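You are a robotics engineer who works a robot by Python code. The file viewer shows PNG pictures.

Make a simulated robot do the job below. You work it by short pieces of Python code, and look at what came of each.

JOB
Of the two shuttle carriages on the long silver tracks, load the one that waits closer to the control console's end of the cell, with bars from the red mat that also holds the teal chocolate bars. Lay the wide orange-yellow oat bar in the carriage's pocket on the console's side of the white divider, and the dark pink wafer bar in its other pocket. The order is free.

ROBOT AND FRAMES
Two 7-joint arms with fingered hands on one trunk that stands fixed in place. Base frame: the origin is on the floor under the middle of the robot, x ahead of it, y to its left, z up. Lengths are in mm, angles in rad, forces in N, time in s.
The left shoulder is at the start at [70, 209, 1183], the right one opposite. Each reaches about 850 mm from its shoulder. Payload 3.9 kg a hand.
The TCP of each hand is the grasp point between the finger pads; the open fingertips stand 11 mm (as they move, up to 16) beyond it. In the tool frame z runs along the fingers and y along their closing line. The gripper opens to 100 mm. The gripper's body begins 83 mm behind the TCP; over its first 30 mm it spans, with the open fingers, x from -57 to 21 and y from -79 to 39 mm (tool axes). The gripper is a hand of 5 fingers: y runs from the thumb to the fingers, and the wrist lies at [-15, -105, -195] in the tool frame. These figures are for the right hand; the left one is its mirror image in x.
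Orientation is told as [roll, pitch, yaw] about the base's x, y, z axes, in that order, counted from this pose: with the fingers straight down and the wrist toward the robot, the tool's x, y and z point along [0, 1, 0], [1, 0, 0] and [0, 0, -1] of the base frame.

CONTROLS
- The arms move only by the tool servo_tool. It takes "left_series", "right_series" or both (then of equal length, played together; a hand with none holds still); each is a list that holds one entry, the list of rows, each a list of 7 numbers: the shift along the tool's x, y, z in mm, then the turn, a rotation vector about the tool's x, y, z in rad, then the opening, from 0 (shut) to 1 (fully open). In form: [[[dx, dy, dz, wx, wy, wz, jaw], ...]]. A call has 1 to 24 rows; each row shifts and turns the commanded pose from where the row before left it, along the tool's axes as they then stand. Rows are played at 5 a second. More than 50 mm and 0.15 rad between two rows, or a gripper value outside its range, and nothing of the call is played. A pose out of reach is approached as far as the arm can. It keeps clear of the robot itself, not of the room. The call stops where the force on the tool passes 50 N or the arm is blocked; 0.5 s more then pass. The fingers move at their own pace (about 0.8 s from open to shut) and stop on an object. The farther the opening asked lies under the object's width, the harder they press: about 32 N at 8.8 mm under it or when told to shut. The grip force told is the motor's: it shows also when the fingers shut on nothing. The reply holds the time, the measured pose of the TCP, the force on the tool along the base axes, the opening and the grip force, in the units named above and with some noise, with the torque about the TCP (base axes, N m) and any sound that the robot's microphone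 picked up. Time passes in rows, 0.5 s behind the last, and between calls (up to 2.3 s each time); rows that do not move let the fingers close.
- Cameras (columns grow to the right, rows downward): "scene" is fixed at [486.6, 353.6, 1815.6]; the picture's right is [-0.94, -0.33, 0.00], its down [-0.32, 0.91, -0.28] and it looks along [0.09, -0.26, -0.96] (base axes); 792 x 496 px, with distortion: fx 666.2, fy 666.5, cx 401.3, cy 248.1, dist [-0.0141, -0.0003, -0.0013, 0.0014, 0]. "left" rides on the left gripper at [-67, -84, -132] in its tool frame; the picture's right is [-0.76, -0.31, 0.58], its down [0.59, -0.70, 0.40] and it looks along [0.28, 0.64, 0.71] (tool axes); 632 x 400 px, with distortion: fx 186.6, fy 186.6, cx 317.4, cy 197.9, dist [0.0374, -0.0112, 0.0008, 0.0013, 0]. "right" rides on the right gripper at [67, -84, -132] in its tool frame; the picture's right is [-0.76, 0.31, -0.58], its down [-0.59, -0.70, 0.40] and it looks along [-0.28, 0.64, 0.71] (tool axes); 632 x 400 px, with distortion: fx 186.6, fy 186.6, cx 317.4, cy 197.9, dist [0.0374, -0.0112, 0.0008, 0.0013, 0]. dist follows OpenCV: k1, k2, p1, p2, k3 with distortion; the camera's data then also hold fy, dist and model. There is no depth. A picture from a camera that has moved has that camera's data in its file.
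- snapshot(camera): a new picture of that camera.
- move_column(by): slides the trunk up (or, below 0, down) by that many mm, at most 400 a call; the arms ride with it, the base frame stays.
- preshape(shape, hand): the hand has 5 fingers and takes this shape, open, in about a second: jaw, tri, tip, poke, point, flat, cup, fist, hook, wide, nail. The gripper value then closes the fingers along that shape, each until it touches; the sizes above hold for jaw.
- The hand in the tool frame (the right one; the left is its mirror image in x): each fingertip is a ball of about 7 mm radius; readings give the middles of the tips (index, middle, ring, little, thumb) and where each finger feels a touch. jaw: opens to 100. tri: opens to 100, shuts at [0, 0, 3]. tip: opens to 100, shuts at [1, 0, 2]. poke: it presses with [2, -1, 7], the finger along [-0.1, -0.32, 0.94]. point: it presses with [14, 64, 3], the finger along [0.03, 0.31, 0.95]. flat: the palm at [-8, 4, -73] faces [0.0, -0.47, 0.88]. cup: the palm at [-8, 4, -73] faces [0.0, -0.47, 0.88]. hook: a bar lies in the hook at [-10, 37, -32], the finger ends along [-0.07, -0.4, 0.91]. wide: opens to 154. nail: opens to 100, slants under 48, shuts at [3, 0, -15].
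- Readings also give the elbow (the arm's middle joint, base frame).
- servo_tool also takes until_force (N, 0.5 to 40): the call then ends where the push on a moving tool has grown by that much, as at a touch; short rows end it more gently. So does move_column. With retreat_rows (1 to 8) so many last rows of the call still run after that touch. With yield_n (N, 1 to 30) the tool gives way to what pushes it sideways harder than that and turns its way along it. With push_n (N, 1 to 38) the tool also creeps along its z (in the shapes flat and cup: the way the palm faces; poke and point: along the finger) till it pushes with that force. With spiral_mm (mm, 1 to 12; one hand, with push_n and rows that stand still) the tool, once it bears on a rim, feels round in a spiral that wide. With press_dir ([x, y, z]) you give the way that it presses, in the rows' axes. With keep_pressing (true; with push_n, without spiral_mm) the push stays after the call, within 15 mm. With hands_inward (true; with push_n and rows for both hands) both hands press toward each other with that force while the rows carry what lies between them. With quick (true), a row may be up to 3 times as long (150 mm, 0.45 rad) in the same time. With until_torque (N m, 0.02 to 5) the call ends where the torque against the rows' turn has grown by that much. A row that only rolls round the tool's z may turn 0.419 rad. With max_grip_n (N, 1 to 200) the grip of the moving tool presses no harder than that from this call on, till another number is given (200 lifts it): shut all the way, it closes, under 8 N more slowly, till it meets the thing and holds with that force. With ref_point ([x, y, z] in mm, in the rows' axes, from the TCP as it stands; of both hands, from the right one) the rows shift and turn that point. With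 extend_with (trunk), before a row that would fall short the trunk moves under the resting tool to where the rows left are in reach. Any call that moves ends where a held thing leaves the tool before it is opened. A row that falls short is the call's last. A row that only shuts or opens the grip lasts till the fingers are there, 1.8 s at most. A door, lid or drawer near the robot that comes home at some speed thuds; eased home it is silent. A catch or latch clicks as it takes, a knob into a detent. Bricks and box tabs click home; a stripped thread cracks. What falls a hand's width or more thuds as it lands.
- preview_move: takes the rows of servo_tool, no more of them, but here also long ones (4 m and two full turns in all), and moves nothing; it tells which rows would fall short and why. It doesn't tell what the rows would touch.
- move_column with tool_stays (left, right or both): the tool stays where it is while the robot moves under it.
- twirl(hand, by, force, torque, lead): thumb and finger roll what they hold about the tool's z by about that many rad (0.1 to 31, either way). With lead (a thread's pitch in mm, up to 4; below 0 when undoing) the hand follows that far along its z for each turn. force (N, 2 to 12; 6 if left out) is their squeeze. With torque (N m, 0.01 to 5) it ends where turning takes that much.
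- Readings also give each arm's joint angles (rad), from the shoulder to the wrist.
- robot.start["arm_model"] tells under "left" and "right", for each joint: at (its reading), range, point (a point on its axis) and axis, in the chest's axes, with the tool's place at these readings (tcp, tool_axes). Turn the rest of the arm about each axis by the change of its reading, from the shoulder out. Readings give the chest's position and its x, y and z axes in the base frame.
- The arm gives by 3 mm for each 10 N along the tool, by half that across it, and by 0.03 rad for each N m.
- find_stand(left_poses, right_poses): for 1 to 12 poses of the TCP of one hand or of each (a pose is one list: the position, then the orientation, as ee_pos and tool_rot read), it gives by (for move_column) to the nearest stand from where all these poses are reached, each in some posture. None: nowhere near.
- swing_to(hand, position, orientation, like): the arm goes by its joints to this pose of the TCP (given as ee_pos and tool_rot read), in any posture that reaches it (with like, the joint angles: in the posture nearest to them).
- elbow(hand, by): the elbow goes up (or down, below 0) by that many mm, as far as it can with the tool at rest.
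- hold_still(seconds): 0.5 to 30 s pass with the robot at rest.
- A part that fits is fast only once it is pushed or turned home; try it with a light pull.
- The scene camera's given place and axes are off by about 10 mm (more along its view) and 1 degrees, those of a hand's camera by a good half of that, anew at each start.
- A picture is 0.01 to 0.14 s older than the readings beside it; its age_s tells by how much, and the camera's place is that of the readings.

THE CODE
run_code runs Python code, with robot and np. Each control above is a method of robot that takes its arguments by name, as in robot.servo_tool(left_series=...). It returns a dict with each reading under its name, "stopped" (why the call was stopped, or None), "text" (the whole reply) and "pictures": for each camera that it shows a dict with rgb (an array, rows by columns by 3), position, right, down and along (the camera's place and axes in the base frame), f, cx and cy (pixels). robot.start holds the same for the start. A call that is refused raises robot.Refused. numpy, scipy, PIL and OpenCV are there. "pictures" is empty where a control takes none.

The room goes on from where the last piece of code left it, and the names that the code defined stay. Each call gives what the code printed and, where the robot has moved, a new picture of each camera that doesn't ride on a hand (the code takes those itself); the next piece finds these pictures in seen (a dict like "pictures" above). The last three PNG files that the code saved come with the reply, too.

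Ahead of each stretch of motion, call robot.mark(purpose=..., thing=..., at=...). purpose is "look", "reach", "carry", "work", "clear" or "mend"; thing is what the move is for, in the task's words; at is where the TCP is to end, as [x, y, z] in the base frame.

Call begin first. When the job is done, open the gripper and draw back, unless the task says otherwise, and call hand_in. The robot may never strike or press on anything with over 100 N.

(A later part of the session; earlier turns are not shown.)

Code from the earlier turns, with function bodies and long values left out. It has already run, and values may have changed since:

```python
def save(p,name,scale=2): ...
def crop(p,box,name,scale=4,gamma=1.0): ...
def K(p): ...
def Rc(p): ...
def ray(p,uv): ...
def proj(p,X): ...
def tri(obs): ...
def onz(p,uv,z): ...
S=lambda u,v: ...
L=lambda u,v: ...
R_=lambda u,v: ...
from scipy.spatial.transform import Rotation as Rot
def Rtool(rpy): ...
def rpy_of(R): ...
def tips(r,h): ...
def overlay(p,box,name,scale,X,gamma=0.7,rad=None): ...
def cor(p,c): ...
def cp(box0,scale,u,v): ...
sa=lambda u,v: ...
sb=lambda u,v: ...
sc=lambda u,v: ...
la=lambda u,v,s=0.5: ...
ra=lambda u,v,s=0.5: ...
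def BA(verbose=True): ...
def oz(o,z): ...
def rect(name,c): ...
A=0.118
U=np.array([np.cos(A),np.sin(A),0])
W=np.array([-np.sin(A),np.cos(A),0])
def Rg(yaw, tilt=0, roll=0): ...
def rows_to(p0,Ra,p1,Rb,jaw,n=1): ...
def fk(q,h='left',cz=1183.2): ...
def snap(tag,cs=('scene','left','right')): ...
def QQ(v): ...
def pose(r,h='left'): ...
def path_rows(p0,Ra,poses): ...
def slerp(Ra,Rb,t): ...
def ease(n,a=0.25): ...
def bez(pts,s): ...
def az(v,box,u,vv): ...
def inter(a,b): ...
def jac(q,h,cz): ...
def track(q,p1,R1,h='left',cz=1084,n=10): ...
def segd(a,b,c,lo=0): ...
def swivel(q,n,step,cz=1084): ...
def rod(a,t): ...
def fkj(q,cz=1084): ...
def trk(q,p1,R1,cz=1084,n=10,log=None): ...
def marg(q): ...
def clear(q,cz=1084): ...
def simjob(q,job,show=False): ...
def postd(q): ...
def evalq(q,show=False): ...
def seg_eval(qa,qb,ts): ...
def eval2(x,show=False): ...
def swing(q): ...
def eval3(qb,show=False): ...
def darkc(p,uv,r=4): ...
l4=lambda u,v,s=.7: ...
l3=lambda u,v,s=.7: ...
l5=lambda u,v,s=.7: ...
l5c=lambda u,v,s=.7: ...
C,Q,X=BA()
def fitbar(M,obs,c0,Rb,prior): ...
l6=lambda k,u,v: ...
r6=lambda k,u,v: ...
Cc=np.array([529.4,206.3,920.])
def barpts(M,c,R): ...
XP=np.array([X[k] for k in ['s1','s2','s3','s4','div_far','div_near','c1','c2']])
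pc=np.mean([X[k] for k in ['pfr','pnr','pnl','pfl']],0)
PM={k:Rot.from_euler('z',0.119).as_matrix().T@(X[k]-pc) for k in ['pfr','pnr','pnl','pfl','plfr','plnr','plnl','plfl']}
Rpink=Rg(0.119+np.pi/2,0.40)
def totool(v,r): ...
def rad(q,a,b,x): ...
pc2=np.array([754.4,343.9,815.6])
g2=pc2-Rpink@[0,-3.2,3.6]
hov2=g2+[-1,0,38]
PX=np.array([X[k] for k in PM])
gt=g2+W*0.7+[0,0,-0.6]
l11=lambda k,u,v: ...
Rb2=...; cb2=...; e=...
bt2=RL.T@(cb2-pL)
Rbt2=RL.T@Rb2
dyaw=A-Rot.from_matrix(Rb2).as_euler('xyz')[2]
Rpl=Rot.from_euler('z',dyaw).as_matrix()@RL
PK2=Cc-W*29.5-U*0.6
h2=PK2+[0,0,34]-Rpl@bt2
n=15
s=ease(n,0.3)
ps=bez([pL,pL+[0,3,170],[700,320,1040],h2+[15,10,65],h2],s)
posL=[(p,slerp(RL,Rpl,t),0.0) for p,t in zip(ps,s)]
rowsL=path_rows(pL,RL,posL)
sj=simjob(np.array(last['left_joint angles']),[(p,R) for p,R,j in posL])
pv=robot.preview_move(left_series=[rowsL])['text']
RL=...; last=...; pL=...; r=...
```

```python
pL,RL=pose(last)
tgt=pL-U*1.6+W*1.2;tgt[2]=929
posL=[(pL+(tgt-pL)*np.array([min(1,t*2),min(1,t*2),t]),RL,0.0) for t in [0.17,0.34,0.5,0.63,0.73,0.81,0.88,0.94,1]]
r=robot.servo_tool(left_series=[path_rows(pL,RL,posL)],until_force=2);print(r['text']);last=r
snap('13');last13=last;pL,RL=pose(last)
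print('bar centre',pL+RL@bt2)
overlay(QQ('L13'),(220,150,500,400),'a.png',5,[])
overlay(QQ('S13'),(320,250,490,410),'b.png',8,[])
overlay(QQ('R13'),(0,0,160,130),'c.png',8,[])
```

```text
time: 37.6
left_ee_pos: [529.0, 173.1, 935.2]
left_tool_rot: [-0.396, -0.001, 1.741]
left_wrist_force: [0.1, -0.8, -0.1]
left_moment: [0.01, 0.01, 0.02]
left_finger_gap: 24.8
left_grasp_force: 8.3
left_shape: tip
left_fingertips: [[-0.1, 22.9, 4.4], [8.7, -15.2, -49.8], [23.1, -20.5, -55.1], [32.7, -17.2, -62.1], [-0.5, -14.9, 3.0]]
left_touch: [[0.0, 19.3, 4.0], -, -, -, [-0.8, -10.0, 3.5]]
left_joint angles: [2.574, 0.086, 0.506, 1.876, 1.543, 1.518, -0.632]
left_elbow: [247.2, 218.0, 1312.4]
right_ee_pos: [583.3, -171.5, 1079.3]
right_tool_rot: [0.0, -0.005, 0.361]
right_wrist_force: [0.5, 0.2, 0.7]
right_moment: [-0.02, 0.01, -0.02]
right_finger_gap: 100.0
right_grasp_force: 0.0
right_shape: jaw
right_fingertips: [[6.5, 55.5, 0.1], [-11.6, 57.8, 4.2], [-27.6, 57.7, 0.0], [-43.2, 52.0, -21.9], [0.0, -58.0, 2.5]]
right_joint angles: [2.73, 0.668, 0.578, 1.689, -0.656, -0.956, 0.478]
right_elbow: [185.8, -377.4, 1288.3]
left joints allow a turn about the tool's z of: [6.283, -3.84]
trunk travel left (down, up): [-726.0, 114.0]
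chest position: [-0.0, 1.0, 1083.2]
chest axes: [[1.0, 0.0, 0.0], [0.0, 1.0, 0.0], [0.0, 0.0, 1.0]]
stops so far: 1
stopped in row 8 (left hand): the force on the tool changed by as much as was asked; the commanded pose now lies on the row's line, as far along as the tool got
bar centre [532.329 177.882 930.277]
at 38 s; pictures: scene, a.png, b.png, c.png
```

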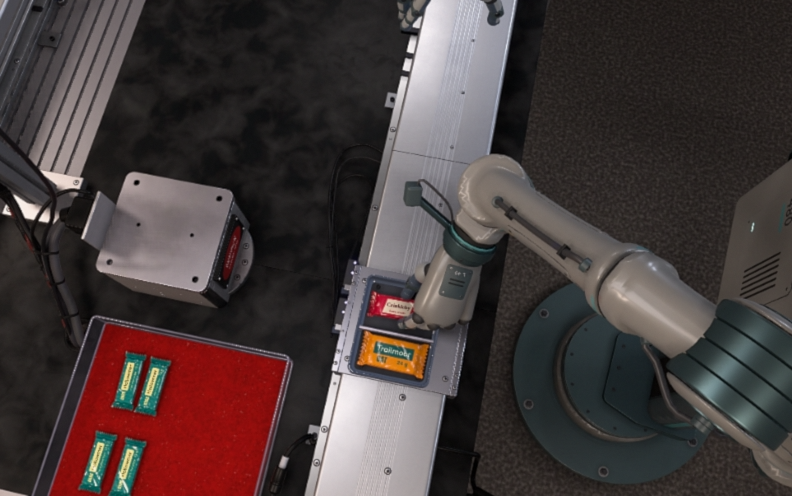

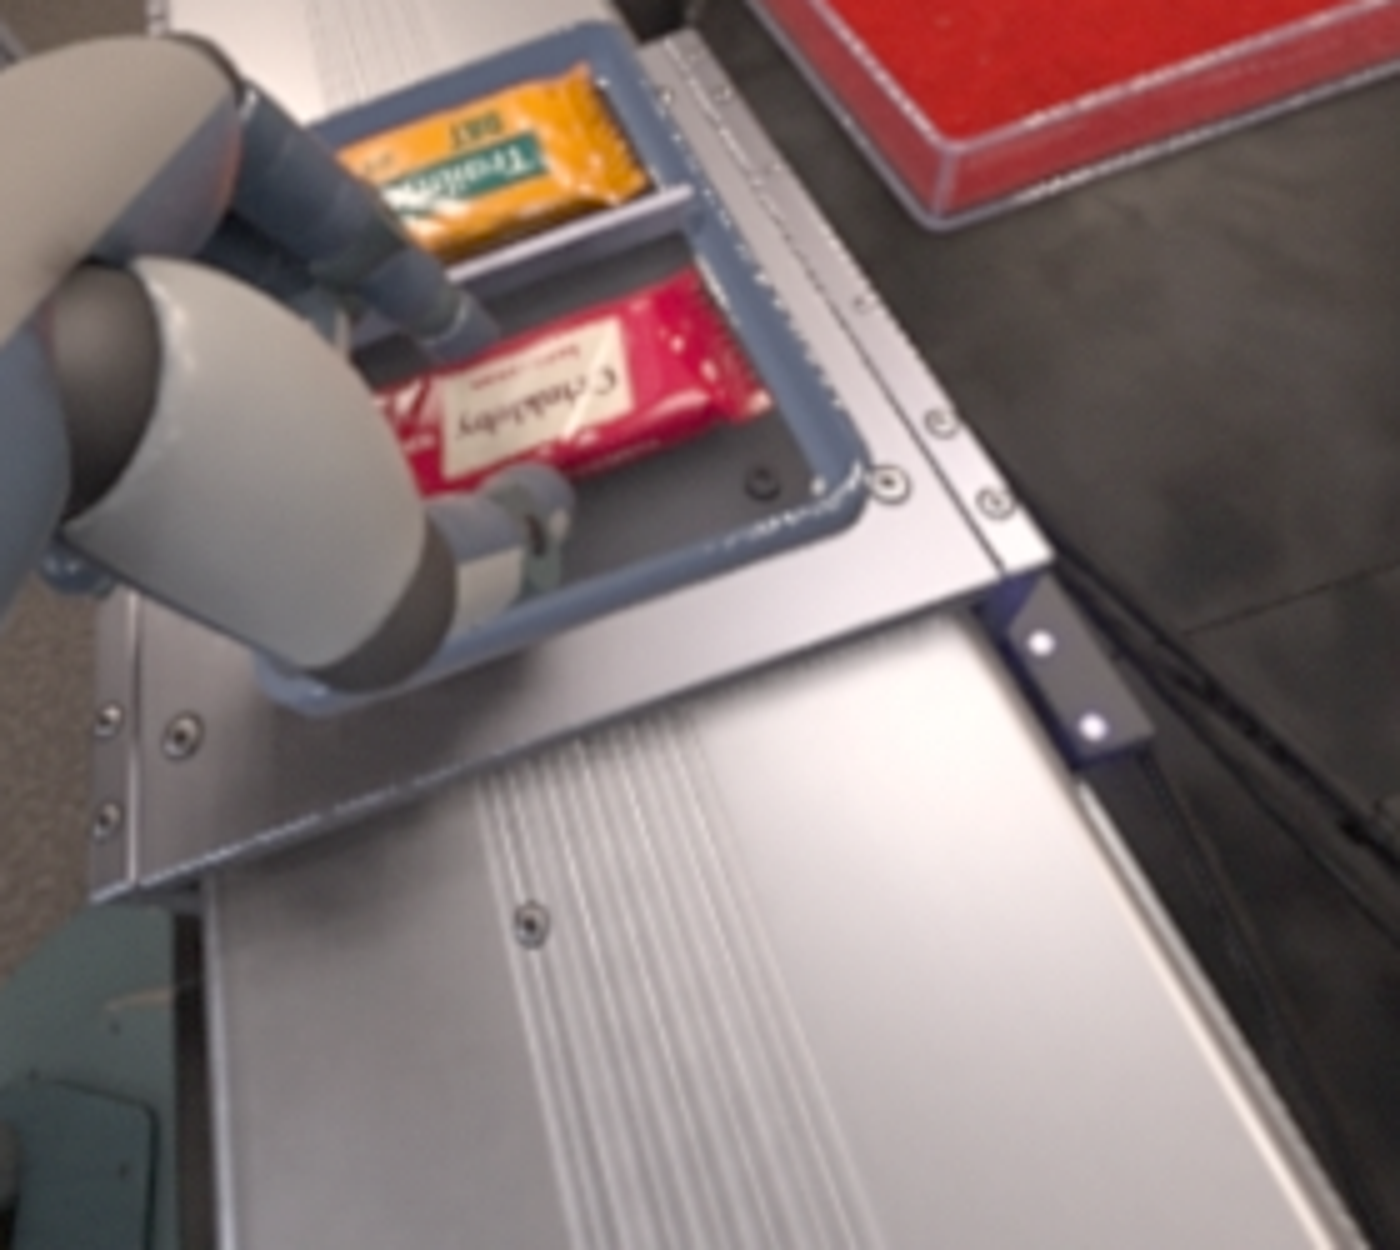

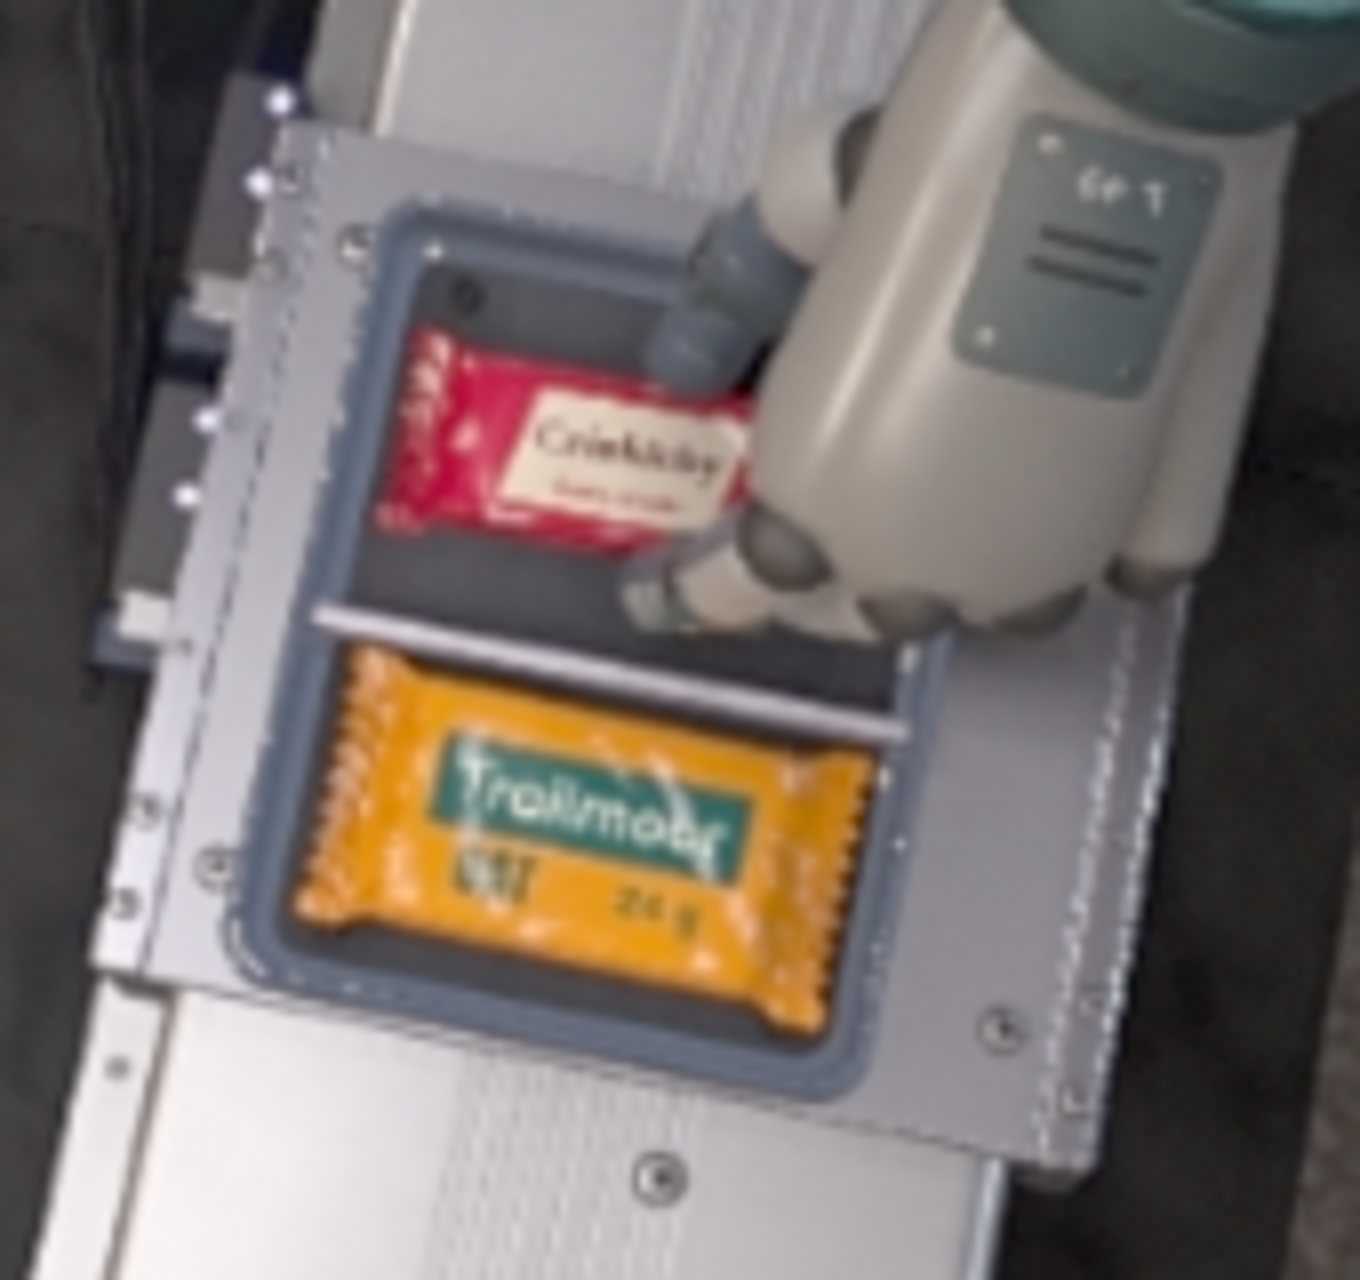

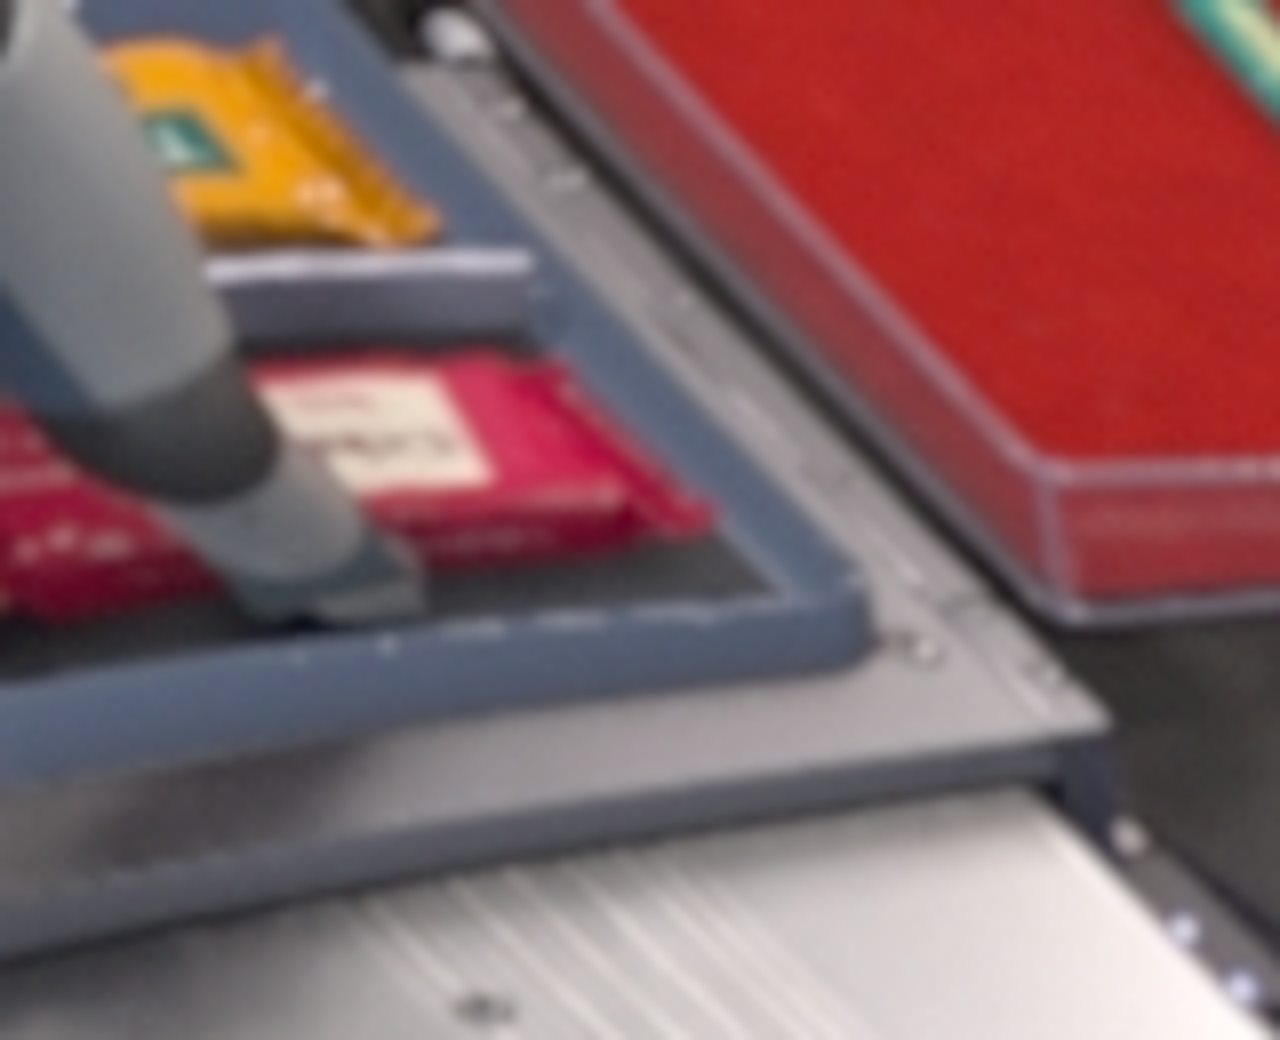

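```python
pL,RL=pose(last)
end=np.array([548,118,1040.])
b=pL+W*2.8
posL=[(pL+W*0.5,RL,0.30),(pL+W*1.8+[0,0,0.3],RL,0.33),(b+[0,0,1],RL,0.33),(b+[0,0,2],RL,0.33),(b+[0,0,8],RL,0.33),(b+[0,0,19],RL,0.33),(b+[0,0,35],RL,0.35)]
for p,j in zip(bez([b+[0,0,35],b+[0,0,80],end],[0.22,0.47,0.7,0.88,0.97,1]),[0.45,0.62,0.8,0.95,1,1]): posL.append((p,RL,j))
rowsL=path_rows(pL,RL,posL)
sj=simjob(np.array(last['left_joint angles']),[(p,R) for p,R,j in posL]);pv=robot.preview_move(left_series=[rowsL])['text'];print(sj,pv)
if 'every row is in reach' in pv and sj[0]>110:
    robot.mark(purpose='clear',thing='dark pink wafer bar',at=[float(x) for x in end])
    r=robot.servo_tool(left_series=[rowsL]);print(r['text']);last=r
    snap('14')
    overlay(QQ('L14'),(220,100,560,400),'a.png',4,[])
    overlay(QQ('S14'),(320,250,490,410),'b.png',8,[])
    overlay(QQ('R14'),(0,0,160,130),'c.png',8,[])
```

```text
(196, 173, 0.26) every row is in reach
left fingertips at the last pose, as now bent (base frame): [[545.0, 140.0, 1035.0], [524.0, 98.0, 1081.0], [509.0, 90.0, 1081.0], [498.0, 91.0, 1084.0], [553.0, 103.0, 1037.0]]
time: 42.2
left_ee_pos: [548.4, 117.0, 1039.7]
left_tool_rot: [-0.396, -0.002, 1.741]
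left_wrist_force: [-0.2, 1.1, -0.6]
left_moment: [0.01, 0.0, 0.02]
left_finger_gap: 99.6
left_grasp_force: 0.1
left_shape: tip
left_fingertips: [[-1.1, 55.0, -1.5], [8.6, -11.8, -32.4], [23.8, -15.5, -40.3], [33.5, -15.7, -49.4], [0.1, -57.3, 2.7]]
left_joint angles: [2.669, -0.024, 0.59, 1.604, 1.634, 1.78, -0.972]
left_elbow: [225.1, 184.8, 1327.1]
right_ee_pos: [583.3, -171.4, 1079.4]
right_tool_rot: [0.0, -0.005, 0.361]
right_wrist_force: [0.5, 1.2, 0.3]
right_moment: [0.0, -0.01, 0.0]
right_finger_gap: 100.0
right_grasp_force: 0.1
right_shape: jaw
right_fingertips: [[6.5, 55.5, 0.1], [-11.6, 57.8, 4.2], [-27.6, 57.7, 0.0], [-43.2, 52.0, -21.9], [0.0, -58.0, 2.5]]
right_joint angles: [2.731, 0.668, 0.578, 1.689, -0.656, -0.956, 0.478]
right_elbow: [185.8, -377.4, 1288.3]
left joints allow a turn about the tool's z of: [2.269, -3.491]
trunk travel left (down, up): [-726.0, 114.0]
chest position: [-0.0, 1.0, 1083.2]
chest axes: [[1.0, 0.0, 0.0], [0.0, 1.0, 0.0], [0.0, 0.0, 1.0]]
stops so far: 1
at 42 s; pictures: scene, a.png, b.png, c.png
```

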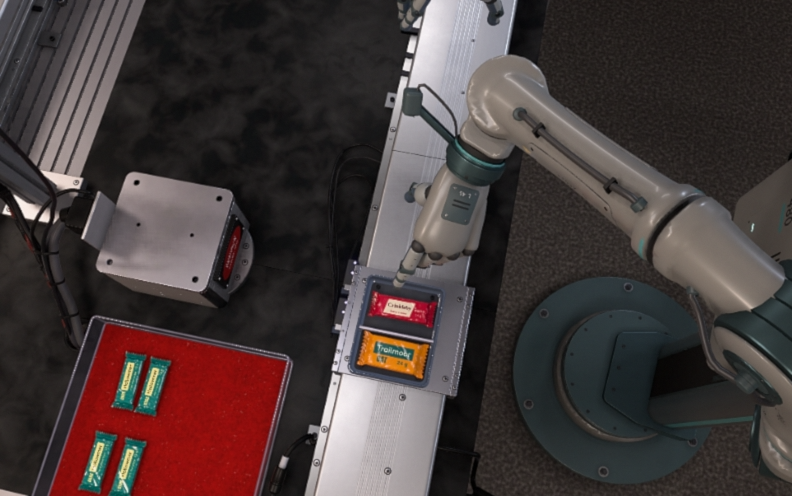

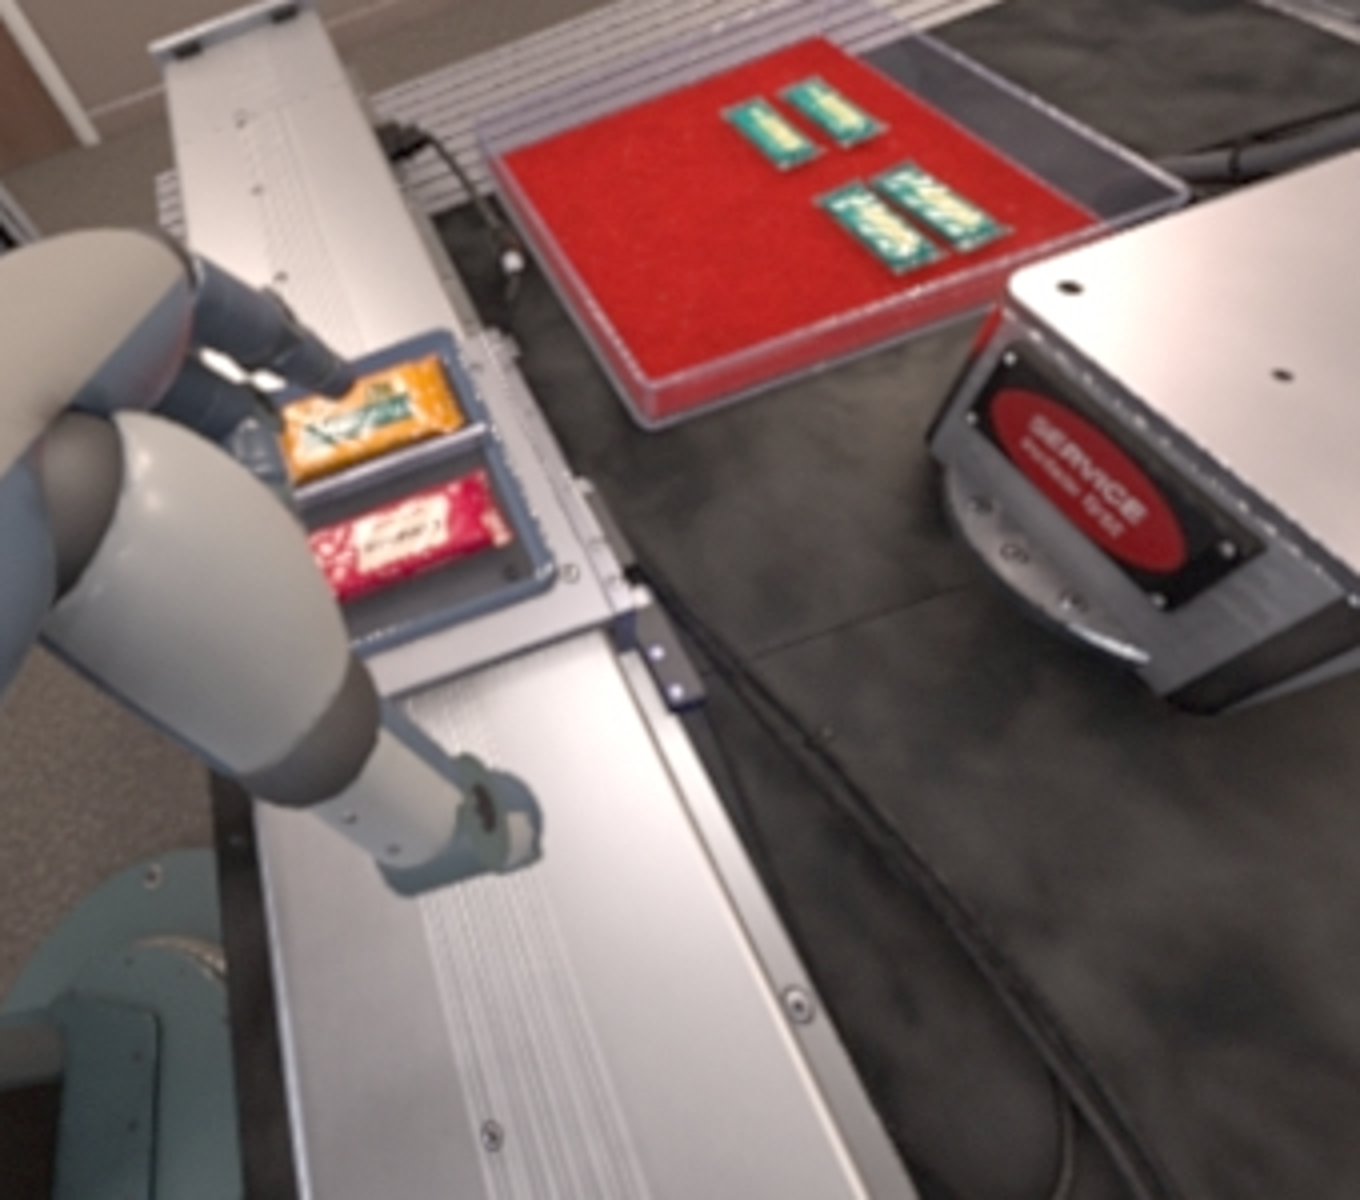

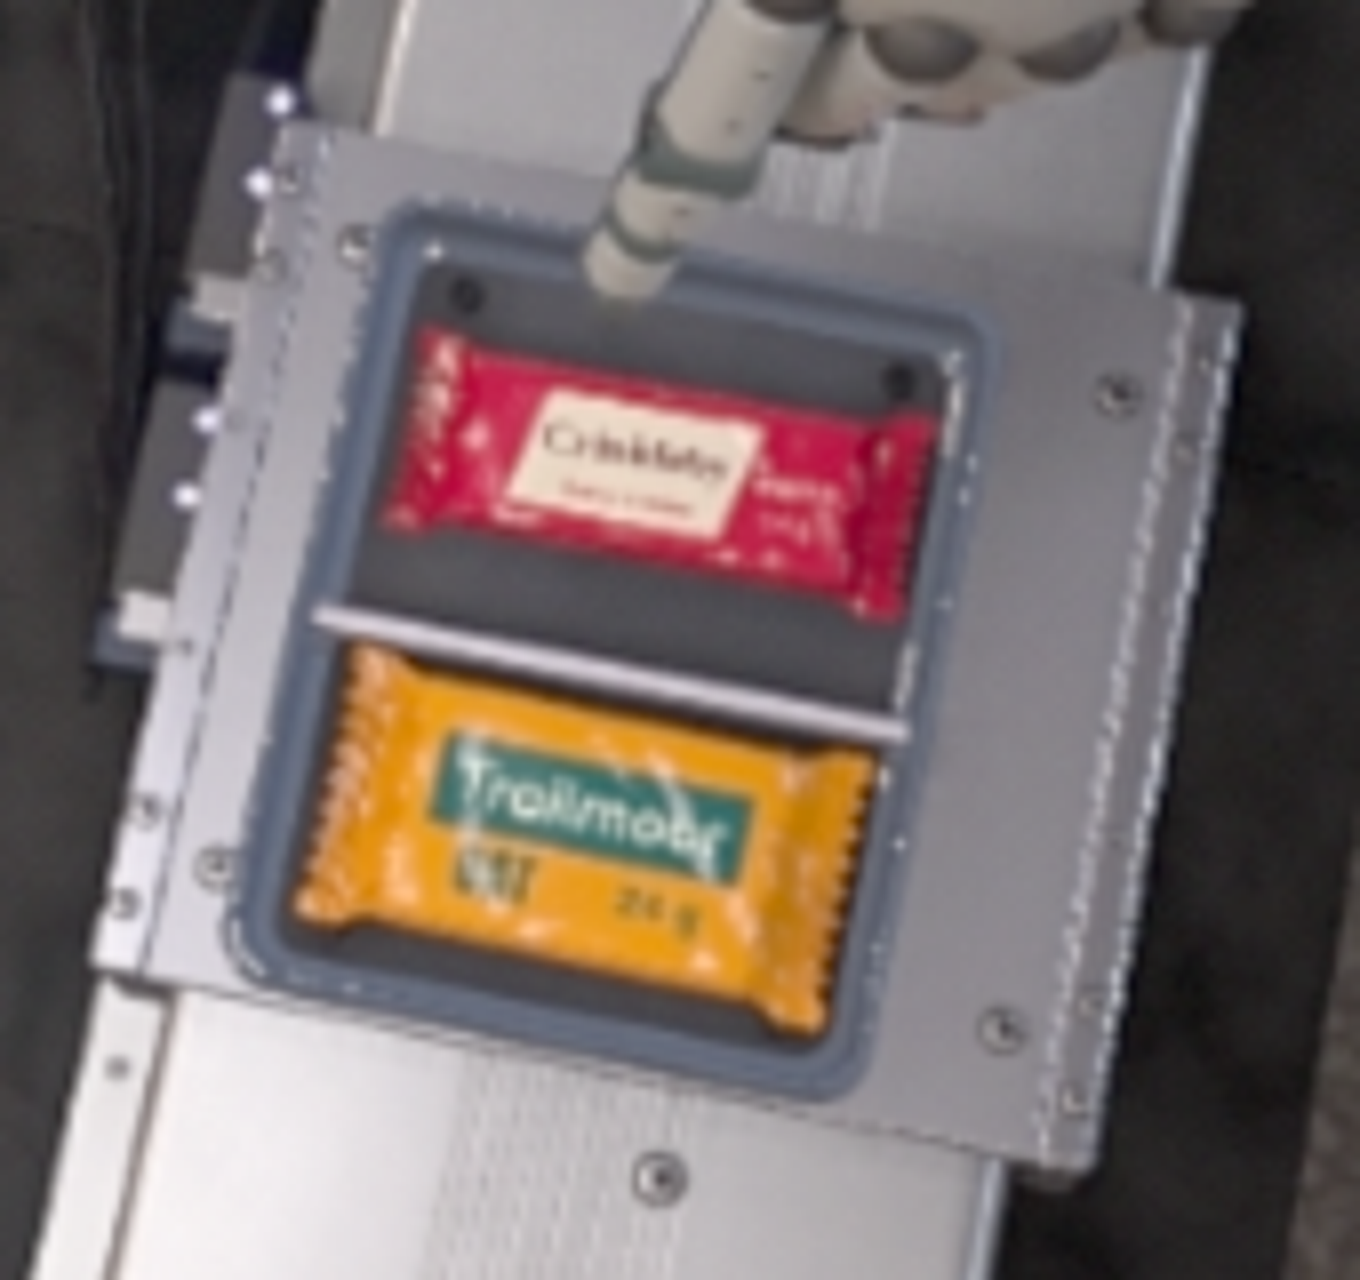

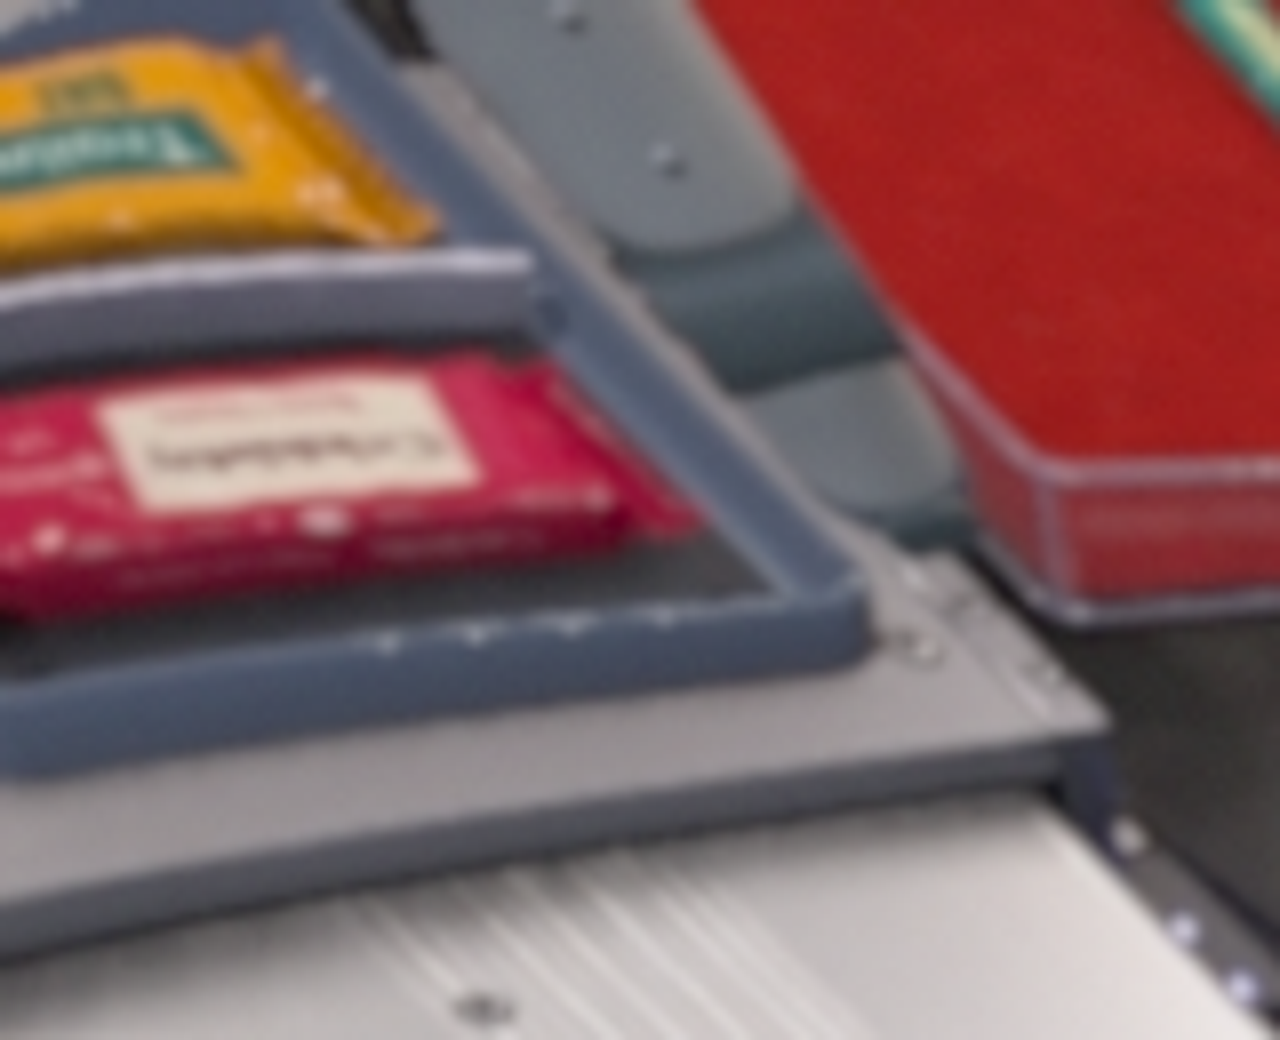

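Request:
hand_in()

```text
Handed in.
```

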